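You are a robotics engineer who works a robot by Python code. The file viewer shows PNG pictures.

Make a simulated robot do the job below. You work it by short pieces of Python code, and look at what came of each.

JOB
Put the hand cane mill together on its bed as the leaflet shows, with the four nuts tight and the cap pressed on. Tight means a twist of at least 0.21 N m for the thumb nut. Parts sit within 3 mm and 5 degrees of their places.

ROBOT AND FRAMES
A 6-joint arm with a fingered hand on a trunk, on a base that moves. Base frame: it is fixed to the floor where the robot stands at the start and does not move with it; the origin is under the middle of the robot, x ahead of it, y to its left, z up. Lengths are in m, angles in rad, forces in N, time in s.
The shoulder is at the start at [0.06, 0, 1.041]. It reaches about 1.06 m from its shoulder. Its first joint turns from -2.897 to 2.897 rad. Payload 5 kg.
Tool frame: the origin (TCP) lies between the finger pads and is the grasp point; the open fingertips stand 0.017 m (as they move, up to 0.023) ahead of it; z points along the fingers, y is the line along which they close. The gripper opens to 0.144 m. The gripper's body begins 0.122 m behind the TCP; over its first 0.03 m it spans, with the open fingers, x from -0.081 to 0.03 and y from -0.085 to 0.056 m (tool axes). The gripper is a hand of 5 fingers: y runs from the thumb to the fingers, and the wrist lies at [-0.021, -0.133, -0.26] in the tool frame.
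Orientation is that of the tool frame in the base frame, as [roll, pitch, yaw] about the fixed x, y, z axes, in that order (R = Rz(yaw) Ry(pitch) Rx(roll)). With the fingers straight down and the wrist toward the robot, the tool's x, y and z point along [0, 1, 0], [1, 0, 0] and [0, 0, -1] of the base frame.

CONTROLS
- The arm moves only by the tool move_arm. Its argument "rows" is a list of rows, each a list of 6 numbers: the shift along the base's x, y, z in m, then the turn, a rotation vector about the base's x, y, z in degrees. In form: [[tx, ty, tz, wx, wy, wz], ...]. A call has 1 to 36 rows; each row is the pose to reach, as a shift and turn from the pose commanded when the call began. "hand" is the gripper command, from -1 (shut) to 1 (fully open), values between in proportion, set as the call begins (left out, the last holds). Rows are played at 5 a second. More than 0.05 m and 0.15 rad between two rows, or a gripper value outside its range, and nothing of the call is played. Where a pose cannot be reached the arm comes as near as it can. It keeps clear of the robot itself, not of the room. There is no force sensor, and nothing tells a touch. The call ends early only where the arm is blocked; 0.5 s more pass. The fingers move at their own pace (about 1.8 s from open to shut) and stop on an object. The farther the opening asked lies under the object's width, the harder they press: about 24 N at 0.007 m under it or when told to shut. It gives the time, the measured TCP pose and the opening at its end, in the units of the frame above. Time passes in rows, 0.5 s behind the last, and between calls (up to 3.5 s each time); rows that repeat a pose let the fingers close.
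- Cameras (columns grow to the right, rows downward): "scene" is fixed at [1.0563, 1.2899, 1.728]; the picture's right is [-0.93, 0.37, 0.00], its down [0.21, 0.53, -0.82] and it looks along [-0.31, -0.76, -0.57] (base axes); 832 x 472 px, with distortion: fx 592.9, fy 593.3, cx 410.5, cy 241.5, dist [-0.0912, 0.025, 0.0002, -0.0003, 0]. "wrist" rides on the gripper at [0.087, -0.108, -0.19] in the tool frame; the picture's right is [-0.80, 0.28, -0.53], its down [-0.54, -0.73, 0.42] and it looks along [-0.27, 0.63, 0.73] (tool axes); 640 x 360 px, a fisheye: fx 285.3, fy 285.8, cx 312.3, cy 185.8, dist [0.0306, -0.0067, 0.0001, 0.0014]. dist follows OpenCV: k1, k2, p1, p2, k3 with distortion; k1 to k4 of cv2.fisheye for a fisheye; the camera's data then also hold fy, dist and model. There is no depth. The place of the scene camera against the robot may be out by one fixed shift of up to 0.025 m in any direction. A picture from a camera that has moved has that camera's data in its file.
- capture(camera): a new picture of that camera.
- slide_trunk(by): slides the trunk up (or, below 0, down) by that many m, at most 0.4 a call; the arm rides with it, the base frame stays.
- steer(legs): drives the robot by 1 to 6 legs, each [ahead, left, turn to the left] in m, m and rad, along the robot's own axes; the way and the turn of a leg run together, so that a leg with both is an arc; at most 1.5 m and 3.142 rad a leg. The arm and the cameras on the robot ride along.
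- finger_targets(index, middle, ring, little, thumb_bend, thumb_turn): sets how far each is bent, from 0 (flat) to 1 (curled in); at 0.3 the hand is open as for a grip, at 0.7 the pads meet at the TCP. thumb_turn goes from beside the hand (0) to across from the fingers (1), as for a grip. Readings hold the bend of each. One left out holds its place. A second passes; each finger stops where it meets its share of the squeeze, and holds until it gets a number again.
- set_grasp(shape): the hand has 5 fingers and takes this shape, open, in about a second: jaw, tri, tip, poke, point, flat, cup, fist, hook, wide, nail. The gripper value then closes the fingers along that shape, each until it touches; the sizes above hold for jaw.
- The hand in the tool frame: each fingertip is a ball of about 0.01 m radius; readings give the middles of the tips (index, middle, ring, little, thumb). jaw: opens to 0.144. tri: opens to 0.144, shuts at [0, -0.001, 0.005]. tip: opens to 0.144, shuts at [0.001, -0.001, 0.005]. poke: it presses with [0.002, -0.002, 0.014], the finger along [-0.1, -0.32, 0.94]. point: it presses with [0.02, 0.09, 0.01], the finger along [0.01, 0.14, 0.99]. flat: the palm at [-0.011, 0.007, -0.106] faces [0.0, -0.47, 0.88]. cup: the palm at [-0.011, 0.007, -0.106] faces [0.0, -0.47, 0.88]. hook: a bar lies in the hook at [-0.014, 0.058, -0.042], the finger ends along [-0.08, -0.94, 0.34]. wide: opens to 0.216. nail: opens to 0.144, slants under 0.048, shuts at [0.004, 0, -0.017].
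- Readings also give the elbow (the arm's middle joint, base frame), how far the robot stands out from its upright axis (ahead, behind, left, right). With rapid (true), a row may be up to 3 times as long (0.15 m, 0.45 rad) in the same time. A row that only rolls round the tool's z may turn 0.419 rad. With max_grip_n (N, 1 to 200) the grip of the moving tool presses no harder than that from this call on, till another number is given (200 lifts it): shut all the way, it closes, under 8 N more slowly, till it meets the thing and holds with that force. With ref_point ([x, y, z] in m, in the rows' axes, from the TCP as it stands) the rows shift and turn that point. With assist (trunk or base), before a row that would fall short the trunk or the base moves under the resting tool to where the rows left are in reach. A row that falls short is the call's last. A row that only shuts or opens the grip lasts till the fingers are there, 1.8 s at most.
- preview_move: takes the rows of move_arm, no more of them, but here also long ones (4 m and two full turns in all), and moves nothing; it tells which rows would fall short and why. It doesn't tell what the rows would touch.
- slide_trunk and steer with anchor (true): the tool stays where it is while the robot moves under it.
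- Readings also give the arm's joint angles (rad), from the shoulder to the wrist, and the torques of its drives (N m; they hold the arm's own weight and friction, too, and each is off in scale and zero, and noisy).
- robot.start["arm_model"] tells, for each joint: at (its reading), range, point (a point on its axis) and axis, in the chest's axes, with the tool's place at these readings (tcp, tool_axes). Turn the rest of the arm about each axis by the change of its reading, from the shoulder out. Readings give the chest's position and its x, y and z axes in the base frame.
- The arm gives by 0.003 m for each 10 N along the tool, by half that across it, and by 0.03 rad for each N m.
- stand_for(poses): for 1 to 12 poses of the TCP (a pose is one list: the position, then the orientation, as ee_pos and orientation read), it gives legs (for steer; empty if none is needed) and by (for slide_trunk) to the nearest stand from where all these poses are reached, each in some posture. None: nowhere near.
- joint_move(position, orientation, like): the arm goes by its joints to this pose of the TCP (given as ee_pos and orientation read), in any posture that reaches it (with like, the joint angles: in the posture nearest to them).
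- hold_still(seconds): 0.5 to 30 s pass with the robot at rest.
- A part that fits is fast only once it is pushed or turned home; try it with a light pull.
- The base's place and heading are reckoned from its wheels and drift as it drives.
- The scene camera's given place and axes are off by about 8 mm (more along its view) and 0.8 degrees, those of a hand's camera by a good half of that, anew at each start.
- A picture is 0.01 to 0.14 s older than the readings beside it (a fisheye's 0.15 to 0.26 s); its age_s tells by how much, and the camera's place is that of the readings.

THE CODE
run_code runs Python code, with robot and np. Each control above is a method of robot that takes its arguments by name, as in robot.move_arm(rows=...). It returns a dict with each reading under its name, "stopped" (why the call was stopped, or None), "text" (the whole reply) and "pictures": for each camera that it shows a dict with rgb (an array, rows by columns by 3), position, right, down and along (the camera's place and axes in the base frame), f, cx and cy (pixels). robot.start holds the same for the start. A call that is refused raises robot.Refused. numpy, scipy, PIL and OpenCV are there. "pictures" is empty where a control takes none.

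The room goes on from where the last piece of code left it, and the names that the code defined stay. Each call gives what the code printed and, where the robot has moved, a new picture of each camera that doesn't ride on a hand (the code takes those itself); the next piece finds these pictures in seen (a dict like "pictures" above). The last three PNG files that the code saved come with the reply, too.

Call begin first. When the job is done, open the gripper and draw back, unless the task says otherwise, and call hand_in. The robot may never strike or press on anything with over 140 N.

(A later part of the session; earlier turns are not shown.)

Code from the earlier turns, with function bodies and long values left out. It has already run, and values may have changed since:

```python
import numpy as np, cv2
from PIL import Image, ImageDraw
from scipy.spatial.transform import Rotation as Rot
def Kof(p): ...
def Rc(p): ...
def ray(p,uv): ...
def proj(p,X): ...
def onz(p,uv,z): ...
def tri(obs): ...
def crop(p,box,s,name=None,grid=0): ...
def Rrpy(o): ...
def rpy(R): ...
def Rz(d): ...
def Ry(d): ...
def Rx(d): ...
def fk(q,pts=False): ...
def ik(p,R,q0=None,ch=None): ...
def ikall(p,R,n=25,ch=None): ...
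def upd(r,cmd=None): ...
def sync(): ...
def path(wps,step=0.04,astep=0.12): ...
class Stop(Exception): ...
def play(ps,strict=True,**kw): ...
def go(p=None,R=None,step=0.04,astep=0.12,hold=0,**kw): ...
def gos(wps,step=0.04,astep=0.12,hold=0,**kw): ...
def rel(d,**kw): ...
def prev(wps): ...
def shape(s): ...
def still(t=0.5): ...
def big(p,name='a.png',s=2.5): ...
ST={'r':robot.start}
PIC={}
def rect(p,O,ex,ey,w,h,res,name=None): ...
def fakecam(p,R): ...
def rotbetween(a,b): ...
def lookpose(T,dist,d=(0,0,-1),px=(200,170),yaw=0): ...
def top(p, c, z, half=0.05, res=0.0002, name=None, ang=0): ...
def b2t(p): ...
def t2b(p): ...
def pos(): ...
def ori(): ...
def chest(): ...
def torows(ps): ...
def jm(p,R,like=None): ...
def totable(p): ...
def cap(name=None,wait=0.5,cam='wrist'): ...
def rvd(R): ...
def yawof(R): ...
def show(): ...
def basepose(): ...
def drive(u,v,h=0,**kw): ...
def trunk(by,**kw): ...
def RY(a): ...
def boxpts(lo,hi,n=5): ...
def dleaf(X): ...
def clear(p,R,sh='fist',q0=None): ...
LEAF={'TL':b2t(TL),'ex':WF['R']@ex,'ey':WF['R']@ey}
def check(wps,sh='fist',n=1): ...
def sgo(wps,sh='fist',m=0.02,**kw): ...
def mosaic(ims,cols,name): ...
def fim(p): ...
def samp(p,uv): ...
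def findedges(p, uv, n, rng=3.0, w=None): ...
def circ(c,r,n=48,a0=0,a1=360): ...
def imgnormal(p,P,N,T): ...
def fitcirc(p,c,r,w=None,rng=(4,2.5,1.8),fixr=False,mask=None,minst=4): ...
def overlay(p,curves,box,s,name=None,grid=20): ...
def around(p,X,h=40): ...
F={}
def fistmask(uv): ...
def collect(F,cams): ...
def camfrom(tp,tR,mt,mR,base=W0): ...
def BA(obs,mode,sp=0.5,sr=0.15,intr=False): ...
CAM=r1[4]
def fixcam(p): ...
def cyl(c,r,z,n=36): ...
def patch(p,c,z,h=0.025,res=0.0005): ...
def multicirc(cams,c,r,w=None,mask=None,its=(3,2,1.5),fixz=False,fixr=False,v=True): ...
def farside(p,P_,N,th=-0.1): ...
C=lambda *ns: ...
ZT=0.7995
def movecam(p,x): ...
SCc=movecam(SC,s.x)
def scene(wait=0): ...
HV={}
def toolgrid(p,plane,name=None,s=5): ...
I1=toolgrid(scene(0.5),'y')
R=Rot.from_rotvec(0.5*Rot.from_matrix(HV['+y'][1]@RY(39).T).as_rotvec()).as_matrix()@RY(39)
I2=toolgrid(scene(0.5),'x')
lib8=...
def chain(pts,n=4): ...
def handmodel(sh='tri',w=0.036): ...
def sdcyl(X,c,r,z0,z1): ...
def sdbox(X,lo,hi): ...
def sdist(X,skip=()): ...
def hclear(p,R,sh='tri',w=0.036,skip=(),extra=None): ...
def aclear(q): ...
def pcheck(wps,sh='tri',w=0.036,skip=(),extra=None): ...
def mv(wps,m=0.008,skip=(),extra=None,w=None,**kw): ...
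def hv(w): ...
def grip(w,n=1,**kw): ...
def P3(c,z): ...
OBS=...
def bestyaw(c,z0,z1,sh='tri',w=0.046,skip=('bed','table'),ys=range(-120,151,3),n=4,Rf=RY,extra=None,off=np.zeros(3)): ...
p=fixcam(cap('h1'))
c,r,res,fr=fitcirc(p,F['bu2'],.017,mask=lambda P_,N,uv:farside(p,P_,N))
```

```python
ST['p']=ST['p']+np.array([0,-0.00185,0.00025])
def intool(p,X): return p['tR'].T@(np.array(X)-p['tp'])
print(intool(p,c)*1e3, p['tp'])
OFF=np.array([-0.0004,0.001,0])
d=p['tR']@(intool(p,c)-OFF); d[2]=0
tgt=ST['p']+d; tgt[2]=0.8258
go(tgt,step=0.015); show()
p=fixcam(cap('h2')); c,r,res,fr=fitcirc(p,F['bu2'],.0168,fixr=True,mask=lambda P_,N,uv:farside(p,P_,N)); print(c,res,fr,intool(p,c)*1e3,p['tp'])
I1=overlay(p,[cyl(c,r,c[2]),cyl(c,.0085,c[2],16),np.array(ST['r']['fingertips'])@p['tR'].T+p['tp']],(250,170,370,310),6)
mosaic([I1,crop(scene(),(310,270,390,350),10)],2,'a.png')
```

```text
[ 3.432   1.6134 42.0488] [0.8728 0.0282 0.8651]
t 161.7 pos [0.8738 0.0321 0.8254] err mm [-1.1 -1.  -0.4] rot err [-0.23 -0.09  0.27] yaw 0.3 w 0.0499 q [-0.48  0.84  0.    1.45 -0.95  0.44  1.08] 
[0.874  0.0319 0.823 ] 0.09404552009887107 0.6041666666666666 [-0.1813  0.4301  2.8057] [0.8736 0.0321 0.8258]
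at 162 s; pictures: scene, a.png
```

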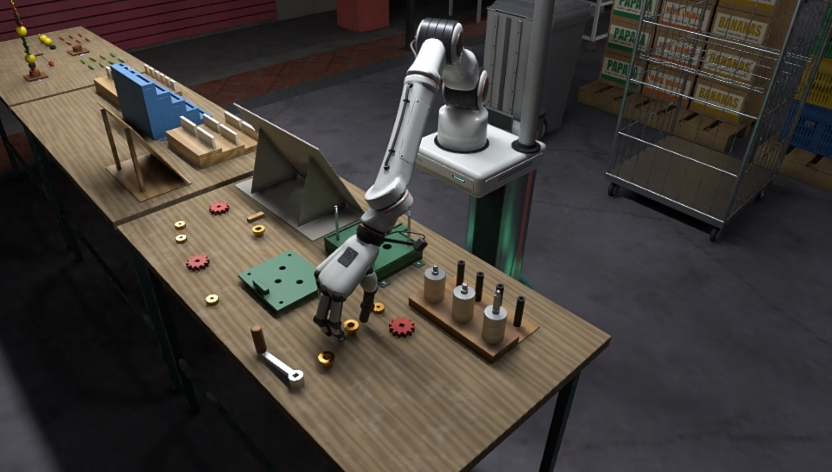

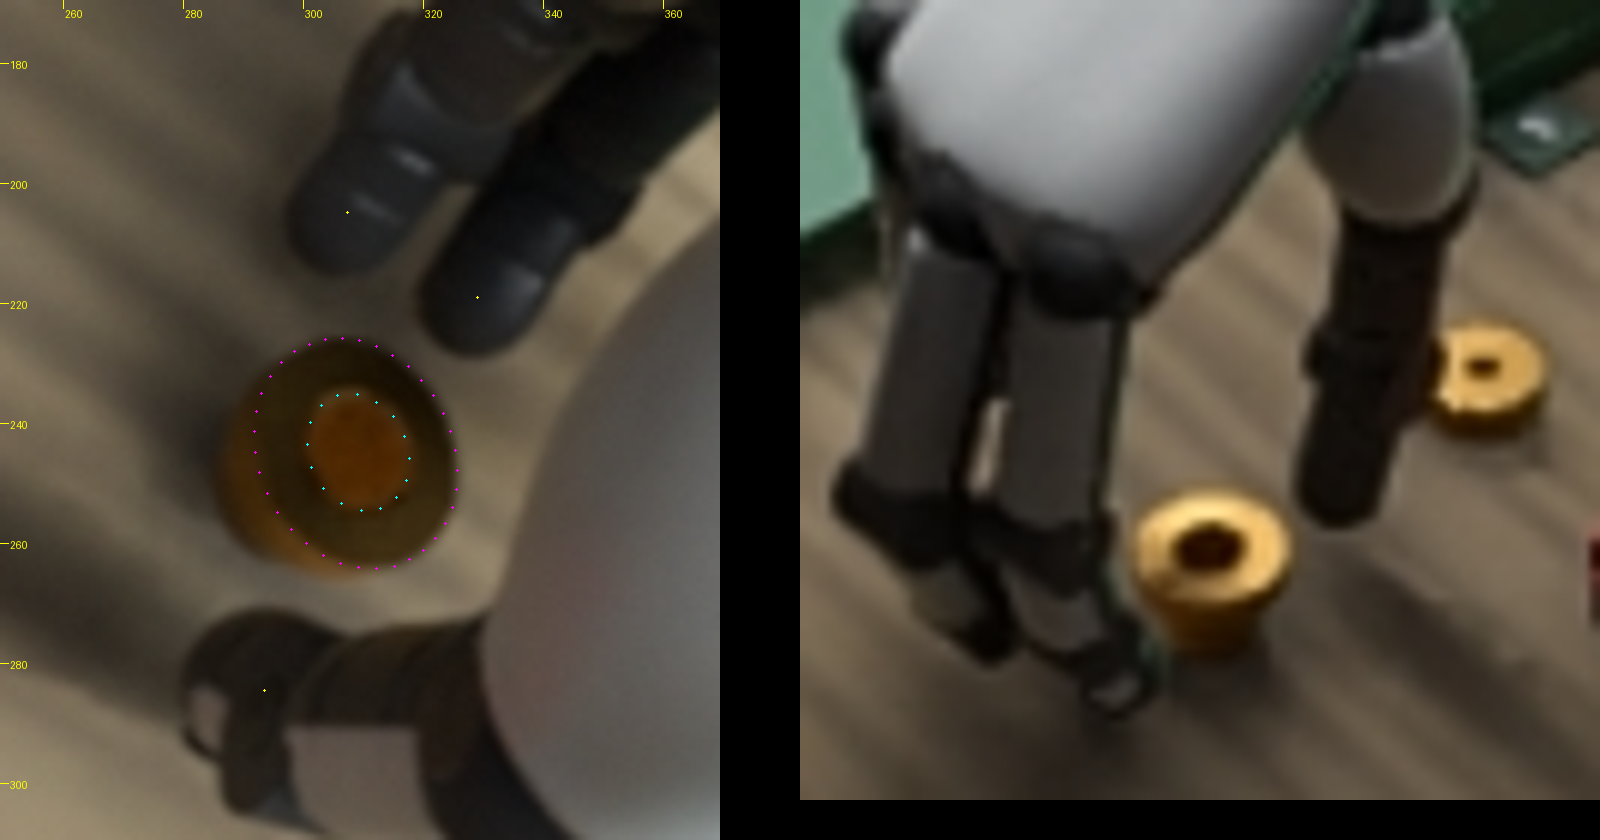

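```python
def tips(): return (np.array(ST['r']['fingertips'])*1000).round(1)[[0,1,4]].tolist()
def bushfit(p,c0):
    c,r,res,fr=fitcirc(p,c0,.0168,fixr=True,mask=lambda P_,N,uv:farside(p,P_,N))
    c2,r2,res2,fr2=fitcirc(p,c,.0085,w=(-1,0.5,1),rng=(2,1.5))
    return c,c2,r2,(round(res,2),round(fr,2),round(res2,2),round(fr2,2))
grip(0,1,max_grip_n=7); still(1); show(); print(tips())
p=fixcam(cap('h3')); c,c2,r2,q=bushfit(p,F['bu2']); print(intool(p,c)*1e3,intool(p,c2)*1e3,r2,q)
I1=overlay(p,[cyl(c,.0168,c[2]),cyl(c2,r2,c[2],16)],(265,195,355,295),8)
ct=intool(p,c)
rel([0,0,0.03],step=0.01); show(); print(tips())
p=fixcam(cap('h4')); c,c2,r2,q=bushfit(p,p['tp']+p['tR']@ct); print(intool(p,c)*1e3,intool(p,c2)*1e3,r2,q)
I2=overlay(p,[cyl(c,.0168,c[2]),cyl(c2,r2,c[2],16),cyl(c,.0115,c[2]-.0235,16)],(265,195,355,295),8)
sc=scene()
mosaic([I1,I2,overlay(sc,[cyl(c,.0168,c[2],16),cyl(c,.0115,c[2]-.0235,16)],around(sc,c,25),14)],3,'a.png')
```

```text
t 164.9 pos [0.8738 0.0319 0.8258] err mm [-1.  -1.3  0. ] rot err [-0.23 -0.09  0.27] yaw 0.3 w 0.022 q [-0.48  0.84  0.    1.45 -0.96  0.44  1.08] 
[[12.7, 18.8, 6.2], [-11.7, 22.7, 6.6], [0.1, -25.3, 4.5]]
[-0.7158  0.4171  2.879 ] [-0.8605 -0.1136  2.879 ] 0.008153337863612196 (0.21, 0.35, 0.13, 0.94)
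t 166.2 pos [0.8736 0.0331 0.8544] err mm [-1.3  0.  -1.4] rot err [-0.23 -0.15  0.27] yaw 0.3 w 0.023 q [-0.48  0.79  0.    1.46 -0.89  0.47  0.99] 
[[12.7, 18.8, 6.2], [-11.7, 22.7, 6.6], [0.3, -25.0, 4.2]]
[-0.5697  0.2043  2.8783] [-0.5668  0.7329  2.8789] 0.007419635941495203 (0.18, 0.38, 0.07, 0.6)
at 167 s; pictures: scene
```

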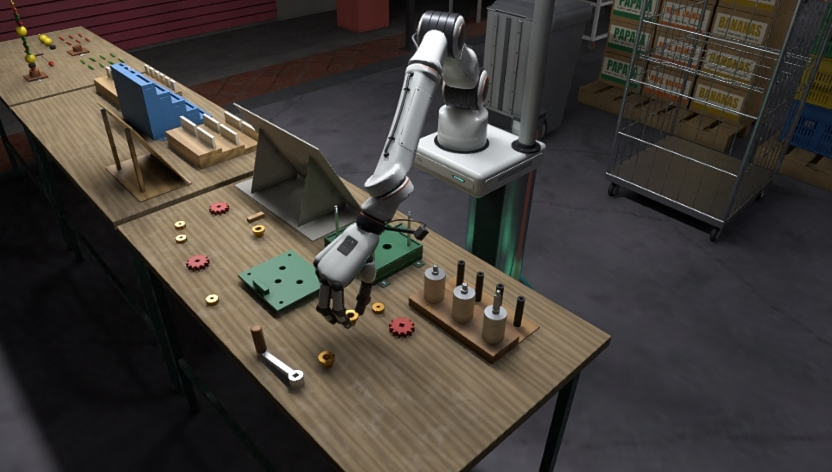

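View /workdir/runs/start0/a.png

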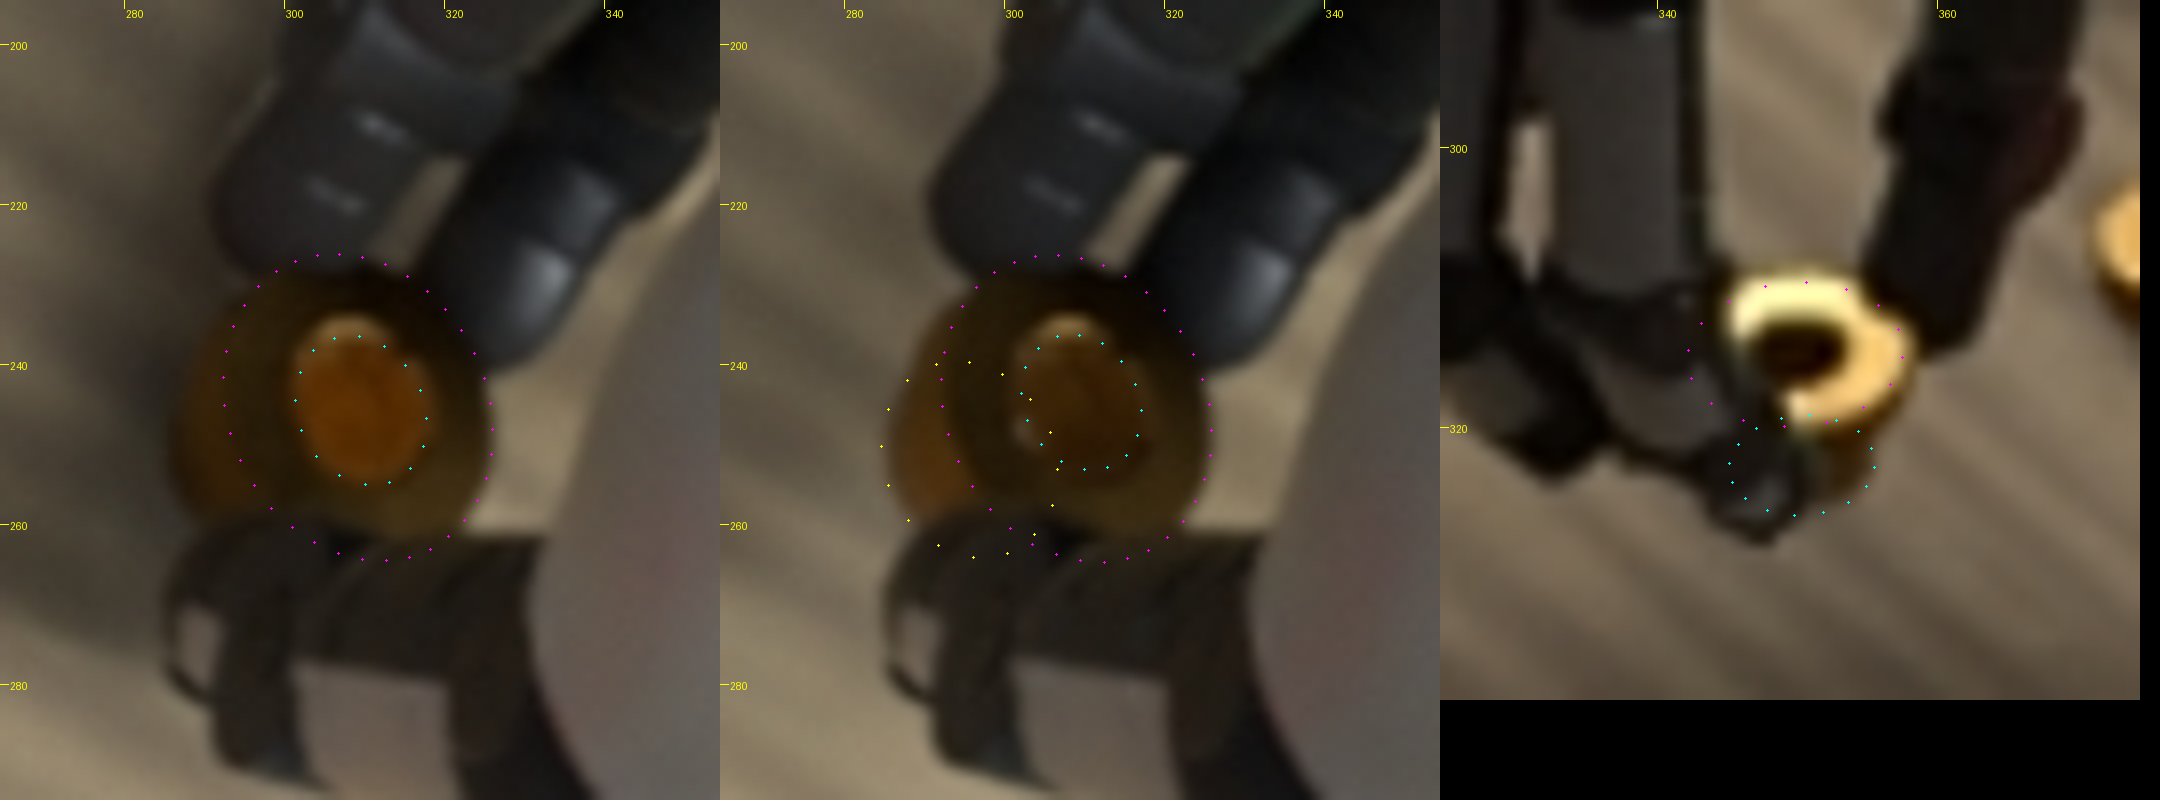

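```python
PT=np.array([-0.0006,0.0003,0.0029])
def held(r,z0,z1,c=(0,0)): return np.array([[c[0],c[1],z,r] for z in np.linspace(z0,z1,4)])
del OBS['bu2']
R=RY(6); T=F['hR']
mv([(P3(ST['p'],1.0),None),(P3(T,1.0)-R@PT,R),(P3(T,0.905)-R@PT,R)],skip=('bed','table'),extra=held(.012,.003,.015)); show()
p=fixcam(cap('h5'))
cs=[]
for k in('hL','hC','hR'):
    c,r,res,fr=fitcirc(p,F[k],.0122,(0,1,0),fixr=True); print(k,(c-F[k])*1e3,round(res,2),fr,intool(p,c)*1e3); cs.append(cyl(c,r,c[2]))
c,c2,r2,q=bushfit(p,p['tp']+p['tR']@PT); print(intool(p,c)*1e3,intool(p,c2)*1e3,r2,q)
overlay(p,cs+[cyl(c,.0168,c[2])],(150,150,370,330),5,'a.png');
```

```text
t 171.1 pos [ 0.6287 -0.197   0.915 ] err mm [ 0.  -1.3  7.1] rot err [0.2  0.29 0.23] yaw 6.2 w 0.0251 q [-0.13 -0.01  0.    2.49 -0.33  0.02  0.33] 
hL [-1.0396  0.083   0.    ] 0.05 1.0 [75.0224  8.7022 76.0923]
hC [-1.0829  0.1473  0.    ] 0.12 1.0 [33.5379 41.5449 75.726 ]
hR [-1.0596  0.1898  0.    ] 0.06 1.0 [ 0.6929  0.0563 75.8528]
[-1.3754  0.8925  2.8945] [-1.3754  0.8925  2.8945] 0.0085 (0.25, 0.4, 9, 0)
at 172 s; pictures: scene, a.png
```

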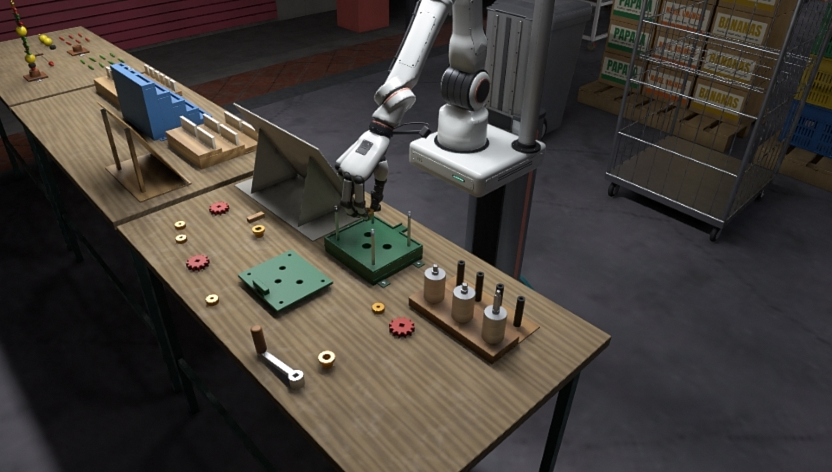

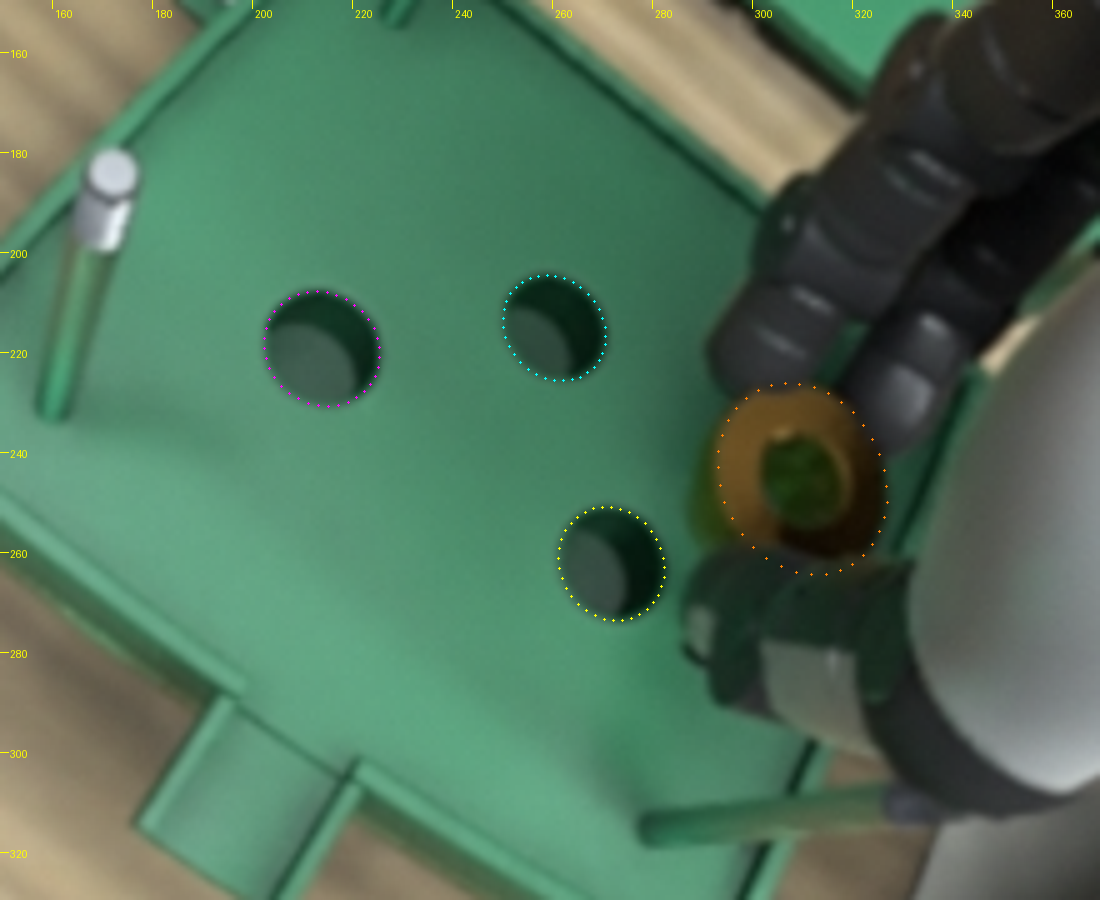

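```python
print(ST['r']['text'])
print(prev([(ST['p']+[0,0,-0.045],ST['R'])]))
c0,C0=chest()
for du in (0,-0.05):
  for dz in (0,-0.08,-0.16,-0.24):
    print(du,dz,[ik(P3(F[k],z),RY(y),[0,0.2,0,2,-0.3,0.8,-np.radians(y)],(c0+[du,0,dz],C0))[0][[3,4,5]].round(2).tolist() for k,z,y in (('hR',0.86,6),('hR',0.86,78),('hL',0.86,-78),('hC',0.86,-30),('sFR',0.95,0),('sFL',0.95,20))])
```

```text
time: 171.6
ee_pos: [0.6569, 0.0506, 0.9152]
orientation: [-3.138, -0.004, 2.06]
width: 0.0246
shape: tri
bend: [0.65, 0.64, 1.0, 1.0, 0.63, 1.0]
fingertips: [[0.0133, 0.019, 0.0059], [-0.0121, 0.0232, 0.0046], [-0.0359, -0.0065, -0.0925], [-0.0527, -0.0077, -0.1003], [-0.0002, -0.0249, 0.0034]]
joint angles: [-0.127, -0.012, 0.0, 2.492, -0.326, 0.023, 0.33]
joint torques: [0.48, -14.88, -0.06, -14.76, 0.3, -2.02, 0.09]
elbow: [0.3027, -0.1728, 1.4749]
trunk travel left (down, up): [-0.531, 0.059]
robot x, y, heading: [0.2157, -0.2096, 0.374]
stands out: [0.586, 0.319, 0.319, 0.319]
chest position: [0.2166, -0.206, 1.1208]
chest axes: [[0.9296, 0.3687, -0.0005], [-0.3687, 0.9296, -0.0005], [0.0003, 0.0007, 1.0]]
would fall short: row 1 (row 1: the arm can't take that pose from this posture; short by 0.044 m and 0.0 rad; another posture of the arm reaches the last pose; with assist the robot looks for a place from which the rows are in reach)
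fingertips at the last pose, as now bent (base frame): [[0.667, 0.072, 0.864], [0.682, 0.052, 0.865], [0.667, 0.016, 0.963], [0.673, 0.002, 0.97], [0.634, 0.04, 0.866]]
0 0 [[2.51, 0.16, -0.19], [2.13, 0.7, 0.96], [1.99, -1.03, 1.26], [2.29, -1.48, 0.62], [2.57, -0.31, 0.23], [2.5, -0.31, 0.15]]
0 -0.08 [[2.48, -0.22, 0.11], [2.11, 0.54, 1.1], [1.97, -1.05, 1.43], [2.26, -1.2, 0.71], [2.51, -0.24, 0.48], [2.41, -0.21, 0.44]]
0 -0.16 [[2.4, -0.15, 0.4], [2.04, 0.39, 1.27], [1.9, -1.09, 1.62], [2.19, -1.04, 0.87], [2.37, -0.28, 0.75], [2.27, -0.24, 0.7]]
0 -0.24 [[2.27, -0.2, 0.66], [1.93, 0.27, 1.46], [1.79, -1.17, 1.83], [2.07, -0.96, 1.05], [2.19, -0.33, 0.99], [2.1, -0.3, 0.94]]
-0.05 0 [[2.36, 0.09, -0.13], [1.97, 0.65, 1.0], [1.84, -1.05, 1.29], [2.14, -1.41, 0.6], [2.47, -0.36, 0.15], [2.37, -0.05, 0.15]]
-0.05 -0.08 [[2.34, -0.1, 0.13], [1.95, 0.51, 1.13], [1.82, -1.06, 1.45], [2.12, -1.17, 0.7], [2.39, -0.22, 0.43], [2.28, -0.11, 0.42]]
-0.05 -0.16 [[2.26, -0.12, 0.38], [1.88, 0.38, 1.29], [1.76, -1.1, 1.63], [2.05, -1.01, 0.85], [2.25, -0.25, 0.69], [2.16, -0.18, 0.67]]
-0.05 -0.24 [[2.14, -0.18, 0.63], [1.77, 0.26, 1.47], [1.65, -1.18, 1.83], [1.94, -0.94, 1.03], [2.08, -0.31, 0.93], [1.99, -0.24, 0.91]]
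at 172 s; pictures: scene
```

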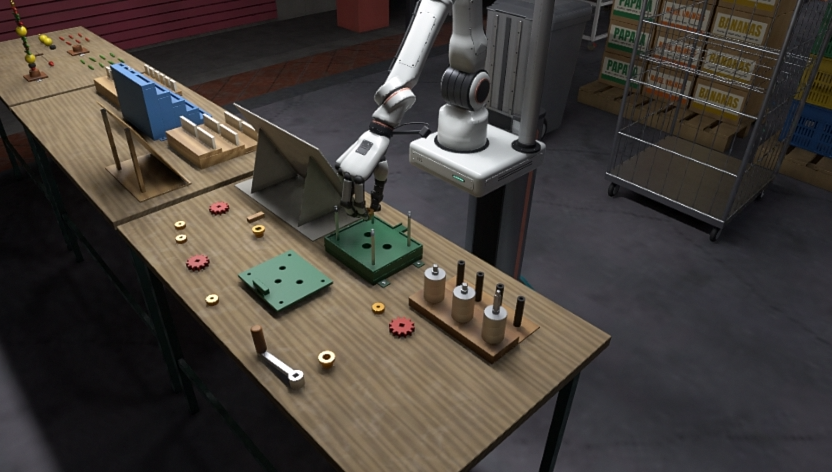

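```python
lib9=r'''
def pcheck(wps,sh='tri',w=0.036,skip=(),extra=None):
    ps=path(wps,0.015,0.1); q=np.array(ST['r']['joint angles']); best=(9,''); ike=0; ac=9; q5=9; sg=np.sign(q[5]); el=0
    for i,(p,R) in enumerate(ps):
        best=min(best,hclear(p,R,sh,w,skip,extra))
        if i%2==0 or i==len(ps)-1:
            q,e=ik(p,R,q); q5=min(q5,q[5]*sg); el=max(el,q[3]); ike=max(ike,e); ac=min(ac,aclear(q))
    return best,round(float(ike),4),round(ac,3),round(float(q5),2),round(float(el),2),q.round(2)
def mv(wps,m=0.008,skip=(),extra=None,w=None,**kw):
    sh=ST['r']['shape']; sh=sh if sh in('tri','tip','nail','jaw') else 'tri'
    c=pcheck(wps,sh,ST['r']['width'] if w is None else w,skip,extra)
    if c[0][0]<m or c[1]>0.002 or c[2]<0.015 or c[3]<0.12 or c[4]>2.53: raise Stop('unsafe %s'%(c,))
    r=gos(wps,**kw)
    if np.linalg.norm(pos()-ST['p'])>0.0045: print('LARGE ERROR'); show(); raise Stop('off aim')
    return r
'''
exec(lib9); open('lib9.py','w').write(lib9)
rel([0,0,0.08],step=0.02); show()
p0=ST['p'].copy(); R_=ST['R'].copy()
trunk(-0.2,anchor=True); show(); print(p0,chest()[0])
```

```text
t 173.1 pos [ 0.6297 -0.1955  0.9951] err mm [1.  0.1 7.2] rot err [-0.17 -0.05  0.  ] yaw 6.0 w 0.0247 q [-0.14 -0.2   0.    2.43 -0.15  0.3   0.02] 
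t 176.5 pos [ 0.6272 -0.1955  0.9956] err mm [0. 0. 0.] rot err [0. 0. 0.] yaw 6.0 w 0.025 q [-0.14 -0.38  0.    2.07 -0.28  0.94 -0.21] 
[ 0.6287 -0.1956  0.9879] [ 0.1244 -0.2717  0.9233]
at 177 s; pictures: scene
```

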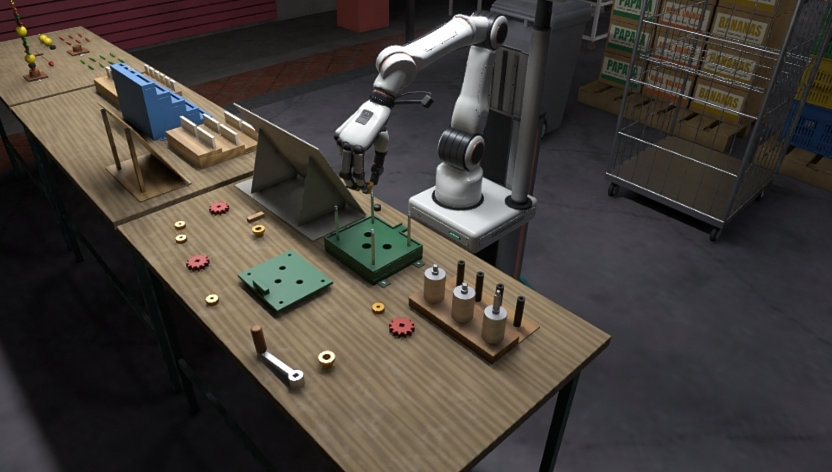

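```python
lib10=r'''
def locate(p,feats,v=True):
    # feats: (centre, radius, polarity); shifts the camera in x,y so that they fit
    ds=[]
    for c0,r,w in feats:
        c,_,res,fr=fitcirc(p,c0,r,w,fixr=True)
        if res<0.25 and fr>0.6: ds.append(c-c0)
    if not ds: raise Stop('no feature found')
    ds=np.array(ds); d=np.median(ds,0)
    if v: print('  seen-known mm',(ds[:,:2]*1e3).round(2).tolist())
    q=dict(p); q['position']=p['position']-d; q['tp']=p['tp']-d
    return q
def servo(T,pt,feats,z=None,tol=0.0003,n=4,name='sv'):
    # bring the tool-frame point pt over T
    for i in range(n):
        p=locate(fixcam(cap(name)),feats)
        X=p['tp']+p['tR']@pt; e=P3(T,X[2] if z is None else z)-X
        print('  point',X,'off mm',(e*1e3).round(2),'tilt',rvd(p['tR']@RY(yawof(p['tR'])).T).round(2)[:2])
        if np.hypot(e[0],e[1])<tol and abs(e[2])<0.0012: break
        if i<n-1: rel(e,step=0.01)
    return p
'''
exec(lib10); open('lib10.py','w').write(lib10)
HOLE=lambda *ks:[(F[k],.0122,(0,1,0)) for k in ks]
mv([(P3(T,0.885)-R@PT,R)],skip=('bed','table'),step=0.02); show()
p=servo(T,PT,HOLE('hL','hC'),n=1)
c,c2,r2,q=bushfit(p,p['tp']+p['tR']@PT); print(intool(p,c)*1e3,intool(p,c2)*1e3,r2,q)
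h4=fixcam(PIC['h4'])
ims=[overlay(x,[cyl(x['tp']+x['tR']@PT,.0168,(x['tp']+x['tR']@PT)[2]),cyl(x['tp']+x['tR']@PT,.0083,(x['tp']+x['tR']@PT)[2],16),cyl(x['tp']+x['tR']@PT,.0115,(x['tp']+x['tR']@PT)[2]-.0235,24)],(265,205,345,285),10) for x in (h4,p)]
mosaic(ims,2,'a.png')
```

```text
t 178.1 pos [ 0.6298 -0.1954  0.8867] err mm [ 1.   0.2 -1.2] rot err [-0.08  0.2  -0.17] yaw 5.8 w 0.0249 q [-0.14 -0.32  0.    2.29 -0.19  0.61 -0.1 ] 
  seen-known mm [[-0.27, 0.95], [-0.22, 1.01]]
  point [ 0.63   -0.1967  0.8846] off mm [-0.94  0.48  0.  ] tilt [-0.09  0.08]
[-1.1278  0.4862  2.9005] [-1.1278  0.4862  2.9005] 0.0085 (0.2, 0.42, 9, 0)
at 179 s; pictures: scene, a.png
```

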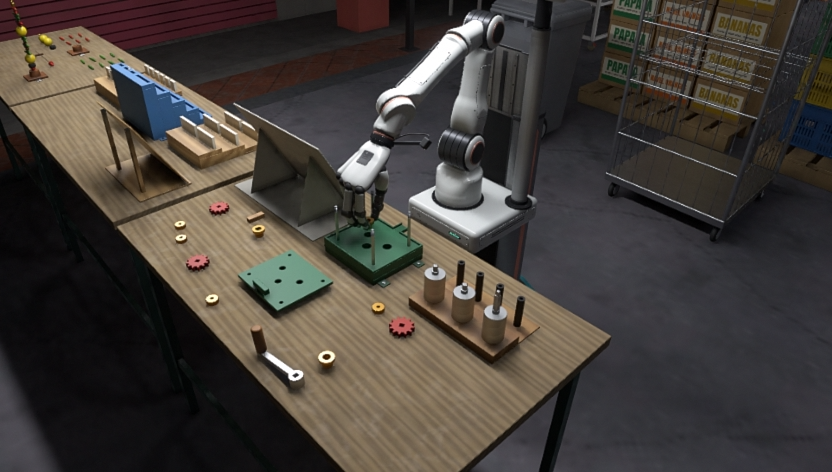

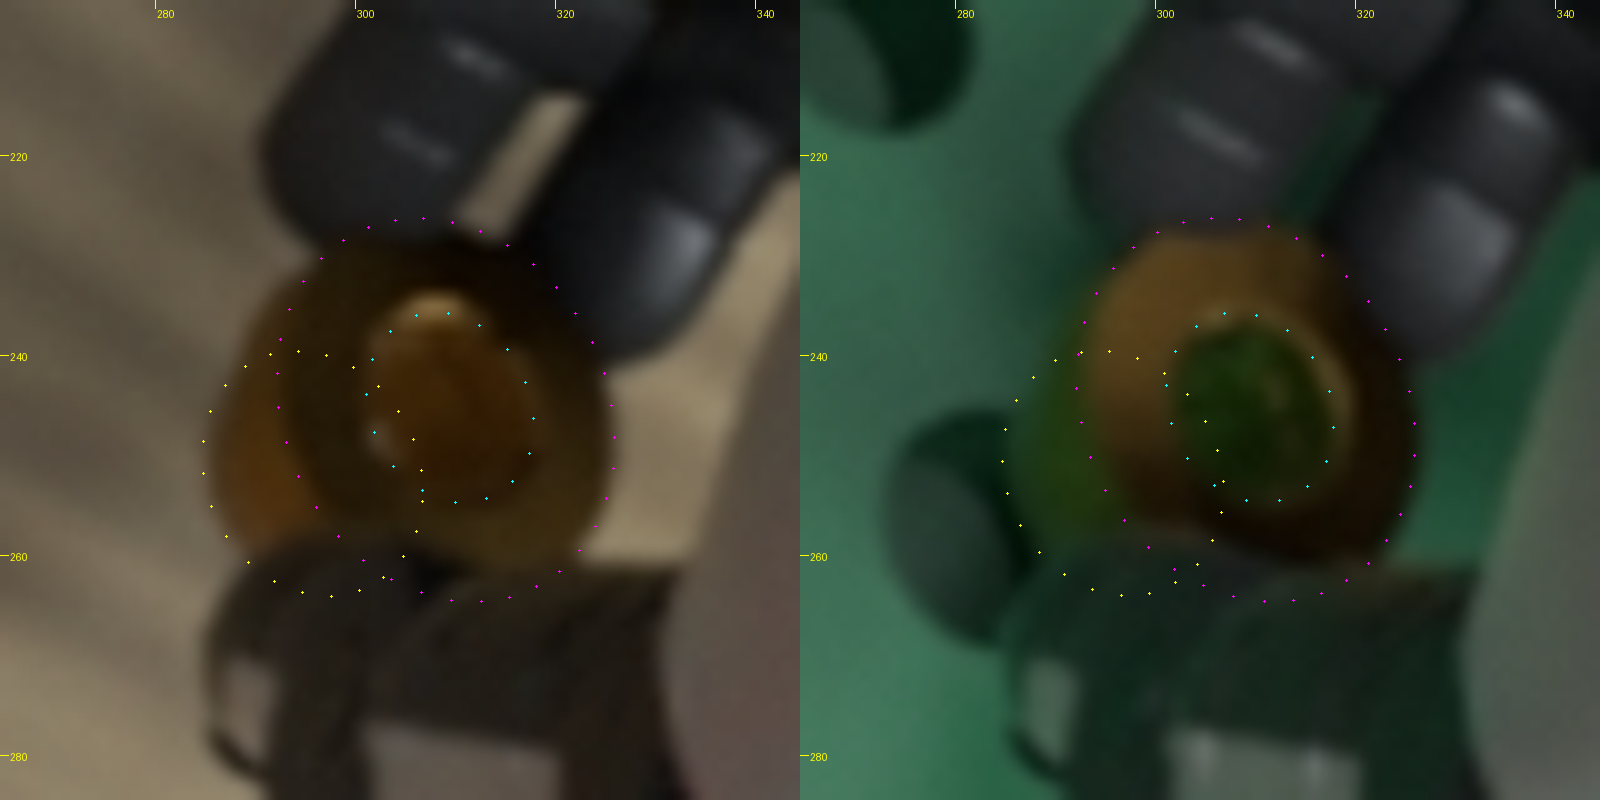

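```python
PT=np.array([-0.0008,0.0003,0.0029])
rel([-0.0009,0.0005,-0.018],step=0.01)
p=servo(T,PT,HOLE('hL','hC'),n=4)
def showheld(p,s=8):
    X=p['tp']+p['tR']@PT
    return overlay(p,[cyl(X,.0168,X[2]),cyl(X,.0083,X[2],16),cyl(X,.0115,X[2]-.0235,24),cyl(T,.0122,T[2],24)],(255,200,355,290),s)
I1=showheld(p)
X=p['tp']+p['tR']@PT
rel([0,0,0.8565-X[2]],step=0.004); show(); print(ST['r']['joint torques'],tips())
p=servo(T,PT,HOLE('hL','hC'),n=1)
mosaic([I1,showheld(p)],2,'a.png')
```

```text
seen-known mm [[-0.23, -0.15], [-0.34, -0.05]]
  point [ 0.6293 -0.1975  0.8655] off mm [-0.19  1.33  0.  ] tilt [-0.07  0.12]
  seen-known mm [[-0.42, -0.28], [-0.55, -0.11]]
  point [ 0.6296 -0.1957  0.8657] off mm [-0.58 -0.54  0.  ] tilt [-0.13  0.13]
  seen-known mm [[0.17, 0.72], [0.23, 0.71]]
  point [ 0.6282 -0.196   0.8664] off mm [ 0.87 -0.2   0.  ] tilt [-0.1  0.1]
  seen-known mm [[-0.54, 0.31], [-0.45, 0.25]]
  point [ 0.6293 -0.1963  0.8667] off mm [-0.19  0.08  0.  ] tilt [-0.14  0.06]
t 183.6 pos [ 0.6283 -0.1955  0.8575] err mm [ 0.4 -1.  -2.2] rot err [-0.07  0.14 -0.17] yaw 5.8 w 0.0252 q [-0.14 -0.3   0.    2.34 -0.18  0.52 -0.07] 
[0.69, -12.16, -0.09, -19.02, 0.26, -2.17, 0.17] [[13.0, 19.6, 4.7], [-12.5, 21.7, 4.2], [0.3, -24.9, 3.4]]
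  seen-known mm [[-1.08, -0.22], [-1.25, 0.01]]
  point [ 0.6298 -0.1971  0.8547] off mm [-0.71  0.87  0.  ] tilt [-0.11  0.12]
at 184 s; pictures: scene, a.png
```

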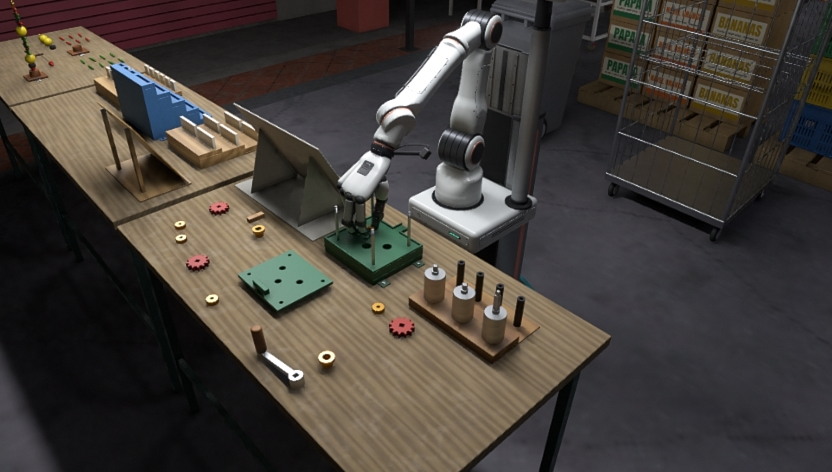

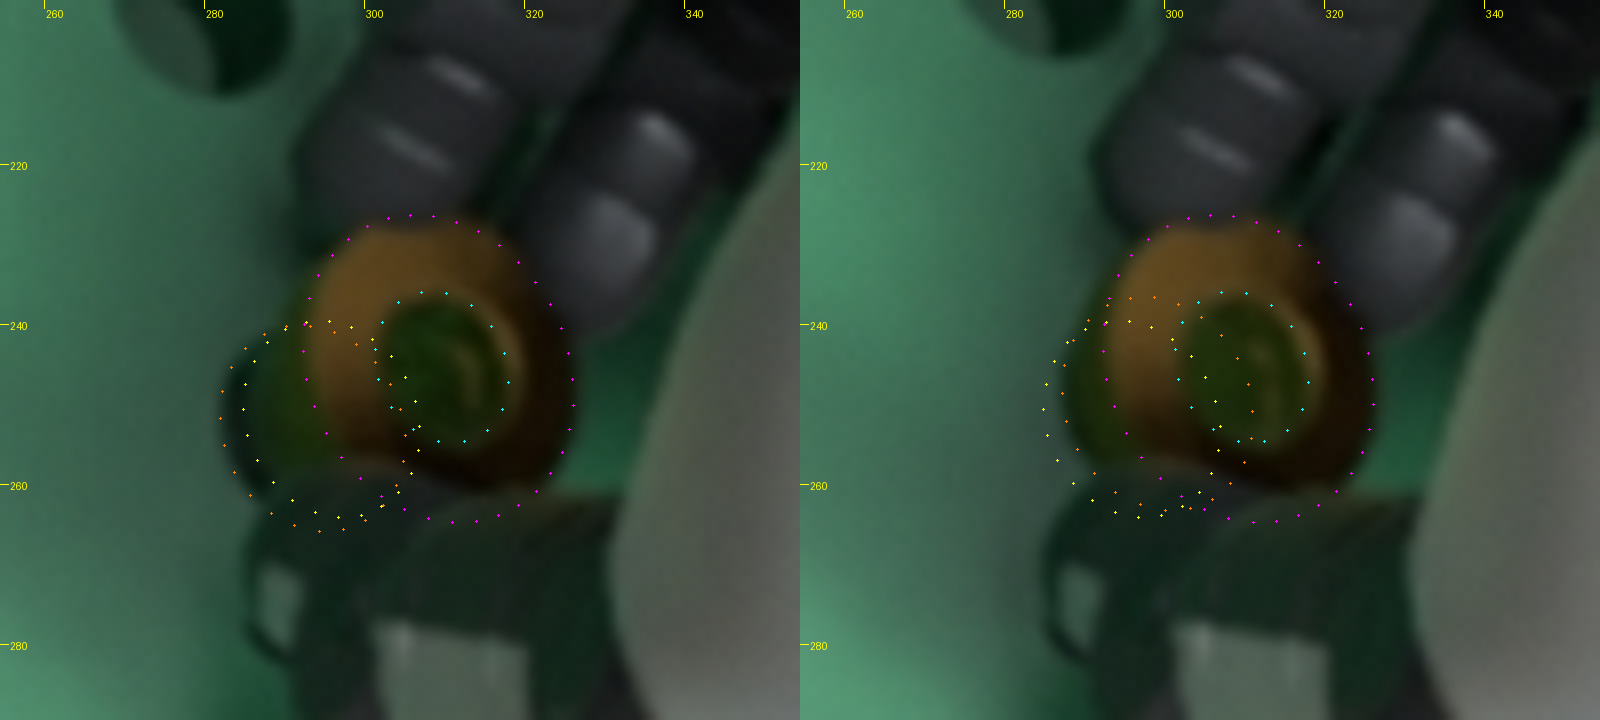

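```python
grip(0.044,3); show(); print(tips())
mv([(P3(ST['p'],0.90),None)],skip=('bed','table'),step=0.015,m=0.005)
p=locate(fixcam(cap('c1')),HOLE('hL','hC'))
c,c2,r2,q=bushfit(p,P3(T,0.843)); print(c,c2,r2,q)
sc=scene()
mosaic([overlay(p,[cyl(T,.0168,0.843),cyl(T,.0083,.843,16)],around(p,T,45),9),overlay(sc,[cyl(T,.0168,0.843,16)],around(sc,T,30),13)],2,'a.png')
```

```text
t 186.0 pos [ 0.6289 -0.1952  0.8578] err mm [ 1.  -0.7 -1.9] rot err [-0.07  0.14 -0.17] yaw 5.8 w 0.0437 q [-0.14 -0.29  0.    2.34 -0.18  0.52 -0.06] 
[[13.2, 31.6, 5.7], [-13.0, 32.2, 4.9], [-0.2, -32.7, 3.9]]
  seen-known mm [[0.25, 0.02], [0.36, 0.07]]
[ 0.6314 -0.1983  0.843 ] [ 0.6314 -0.1983  0.843 ] 0.0085 (0.07, 0.46, 9, 0)
at 188 s; pictures: scene, a.png
```

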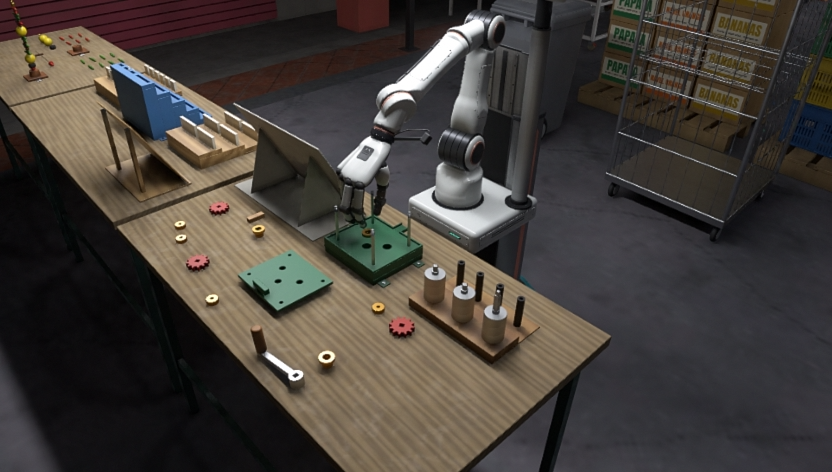

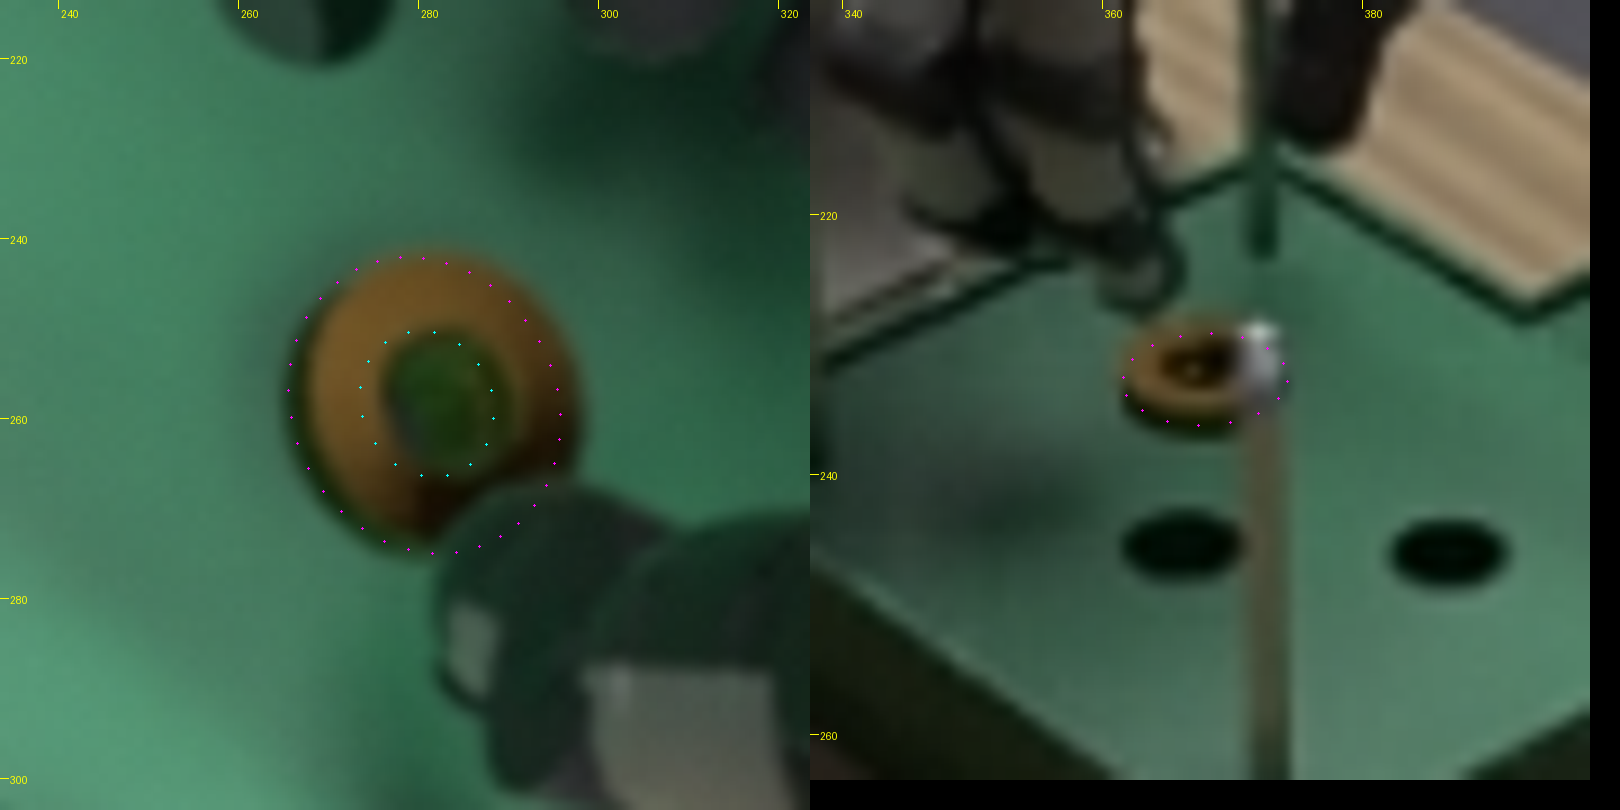

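```python
p=locate(fixcam(PIC['c1']),HOLE('hL','hC'))
for z in (0.845,0.846,0.847,0.848):
    c,r,res,fr=fitcirc(p,P3(T,z),.0168,(1,-0.7,-0.3)); print(z,(c-P3(T,z))*1e3,r,res,fr)
h5=locate(fixcam(PIC['h5']),HOLE('hL','hC','hR'))
I1=overlay(p,[cyl(T,.0168,0.847,48),cyl(T,.0168,0.839,48)],around(p,T,25),16)
I2=overlay(h5,[cyl(F['hL'],.012,z,48) for z in (0.839,0.824,0.819)],around(h5,F['hL'],25),16)
s2=CAM['s2']
mosaic([I1,I2],2,'a.png')
mv([(P3(ST['p'],1.0),None)],skip=('bed','table'),m=0.005)
pp,RR=lookpose(P3(T,0.84),0.38,(0.75,-0.75,-0.5),(190,170),0); print(pp,pcheck([(pp+[0,0,.03],RR),(pp,RR)]))
```

```text
seen-known mm [[0.25, 0.02], [0.36, 0.07]]
0.845 [0. 0. 0.] 0.0168 9 0
0.846 [0. 0. 0.] 0.0168 9 0
0.847 [0. 0. 0.] 0.0168 9 0
0.848 [0. 0. 0.] 0.0168 9 0
  seen-known mm [[-1.04, 0.08], [-1.08, 0.15], [-1.06, 0.19]]
[ 0.4666 -0.1725  0.9668] ((0.0488, 'sFR'), 0.0, 0.185, 0.95, 2.38, array([-1.23, -0.26,  0.  ,  2.38, -1.91,  2.27,  0.85]))
at 189 s; pictures: scene, a.png
```

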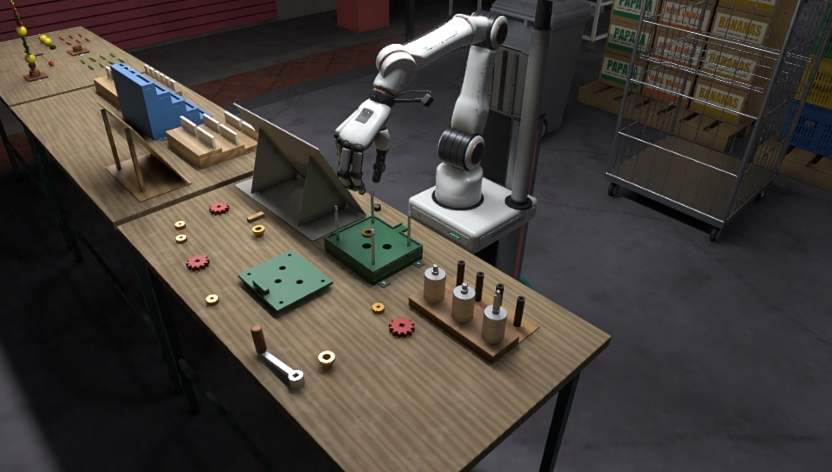

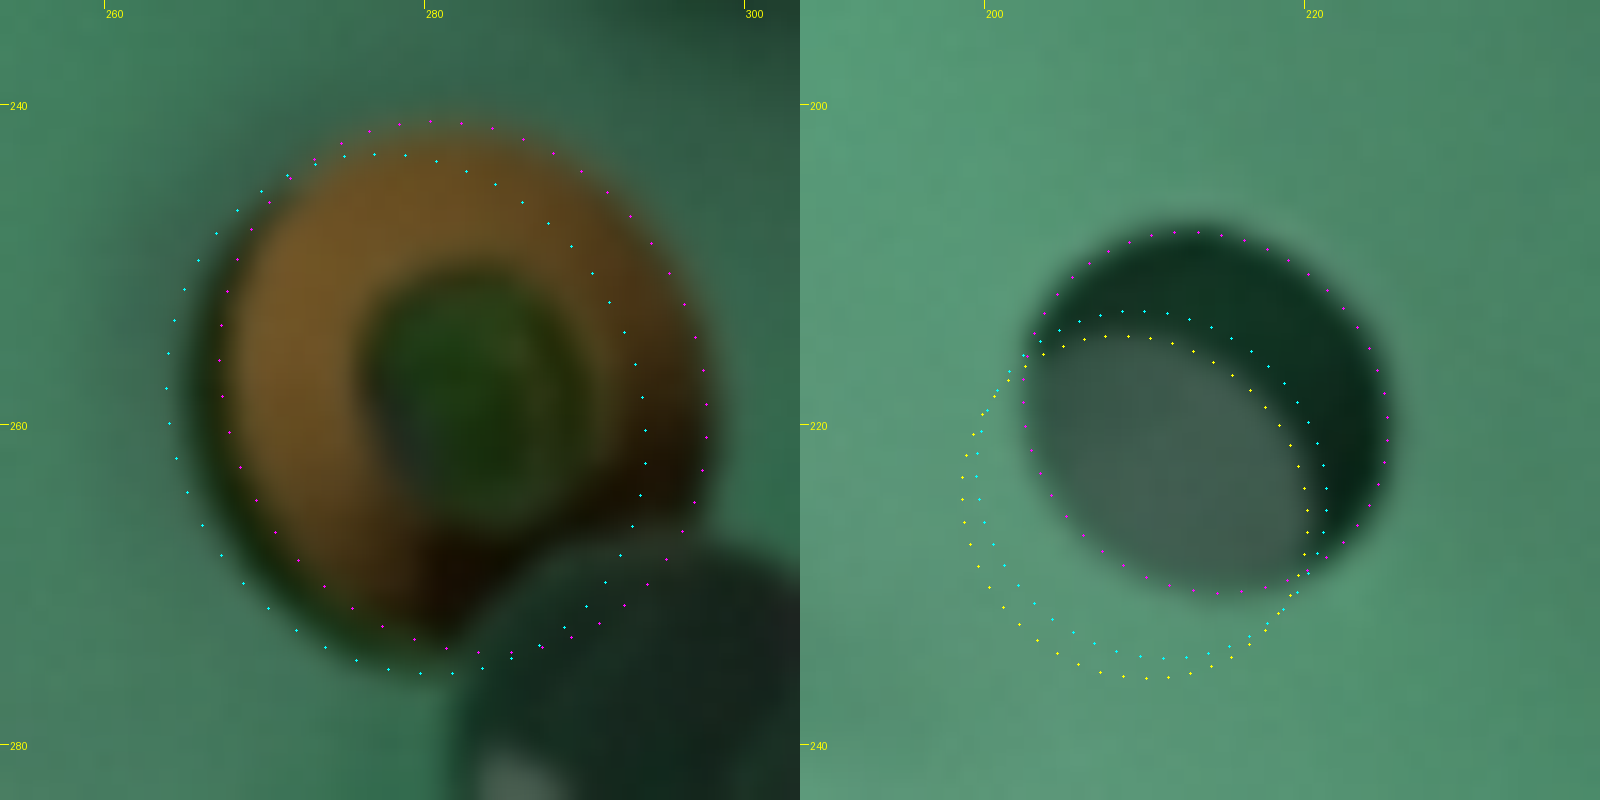

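```python
pp,RR=lookpose(P3(T,0.84),0.36,(0.55,-0.85,-0.42),(200,190),0); print(pp)
try:
    mv([(pp+[0,0,.05],RR),(pp,RR)],m=0.012); show()
    p=fixcam(cap('c2'))
    I1=overlay(p,[cyl(T,.0168,0.847,24),cyl(T,.0168,0.839,24)],around(p,T,25),16)
    mv([(pp+[0,0,.08],RR)])
    pp,RR=lookpose(P3(F['bu3'],0.815),0.34,(0.95,0.3,-0.42),(200,190),40); print(pp)
    mv([(P3(ST['p'],1.08),None),(P3(pp,1.03),RR),(pp,RR)],m=0.015); show()
    p=fixcam(cap('c3')); b=F['bu3']
    I2=overlay(p,[cyl(b,.0168,0.823,24),cyl(b,.0168,0.815,24),cyl(b,.0115,ZT,24)],around(p,b-[0,0,.01],25),16)
    mosaic([I1,I2],2,'a.png')
except Stop as e: print(e)
```

```text
[ 0.5125 -0.144   0.9632]
t 191.3 pos [ 0.5138 -0.1447  0.9633] err mm [ 1.4 -0.7  0.1] rot err [-0.01 -0.07  0.22] yaw -16.5 w 0.0437 q [-1.1  -0.02  0.    2.19 -1.92  2.24  0.75] 
[ 0.903  -0.0485  0.8947]
unsafe ((0.0225, 'sBL'), 0.0237, 0.148, 0.17, 2.05, array([-0.36,  0.31,  0.  ,  1.92, -2.86,  0.47,  2.39]))
at 193 s; pictures: scene
```

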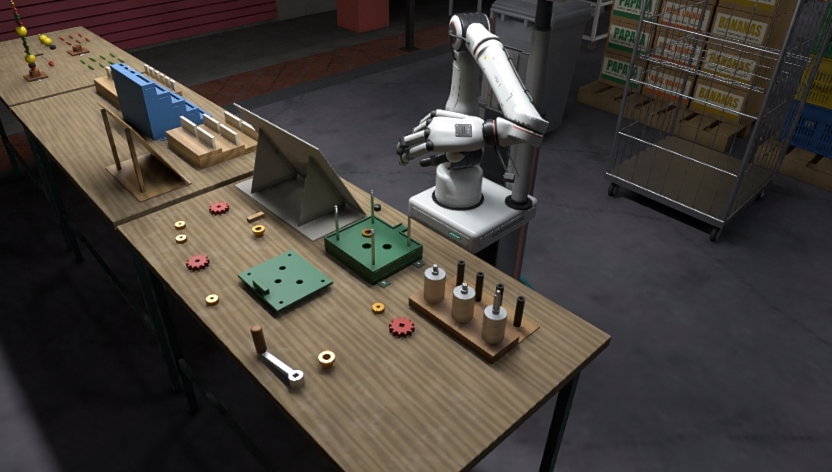

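```python
p=fixcam(PIC['c2']); print(proj(p,F['bu3']),proj(p,F['bu1']))
I1=overlay(p,[cyl(T,.0168,0.847,24),cyl(T,.0168,0.839,24)],around(p,T,25),16)
I2=crop(p,around(p,T,25),16)
mosaic([I1,I2],2,'a.png')
mv([(np.array([0.62,-0.1,1.05]),RY(0))])
```

```text
[142.5911 -82.2083] [240.4998 164.8249]
at 195 s; pictures: scene, a.png
```

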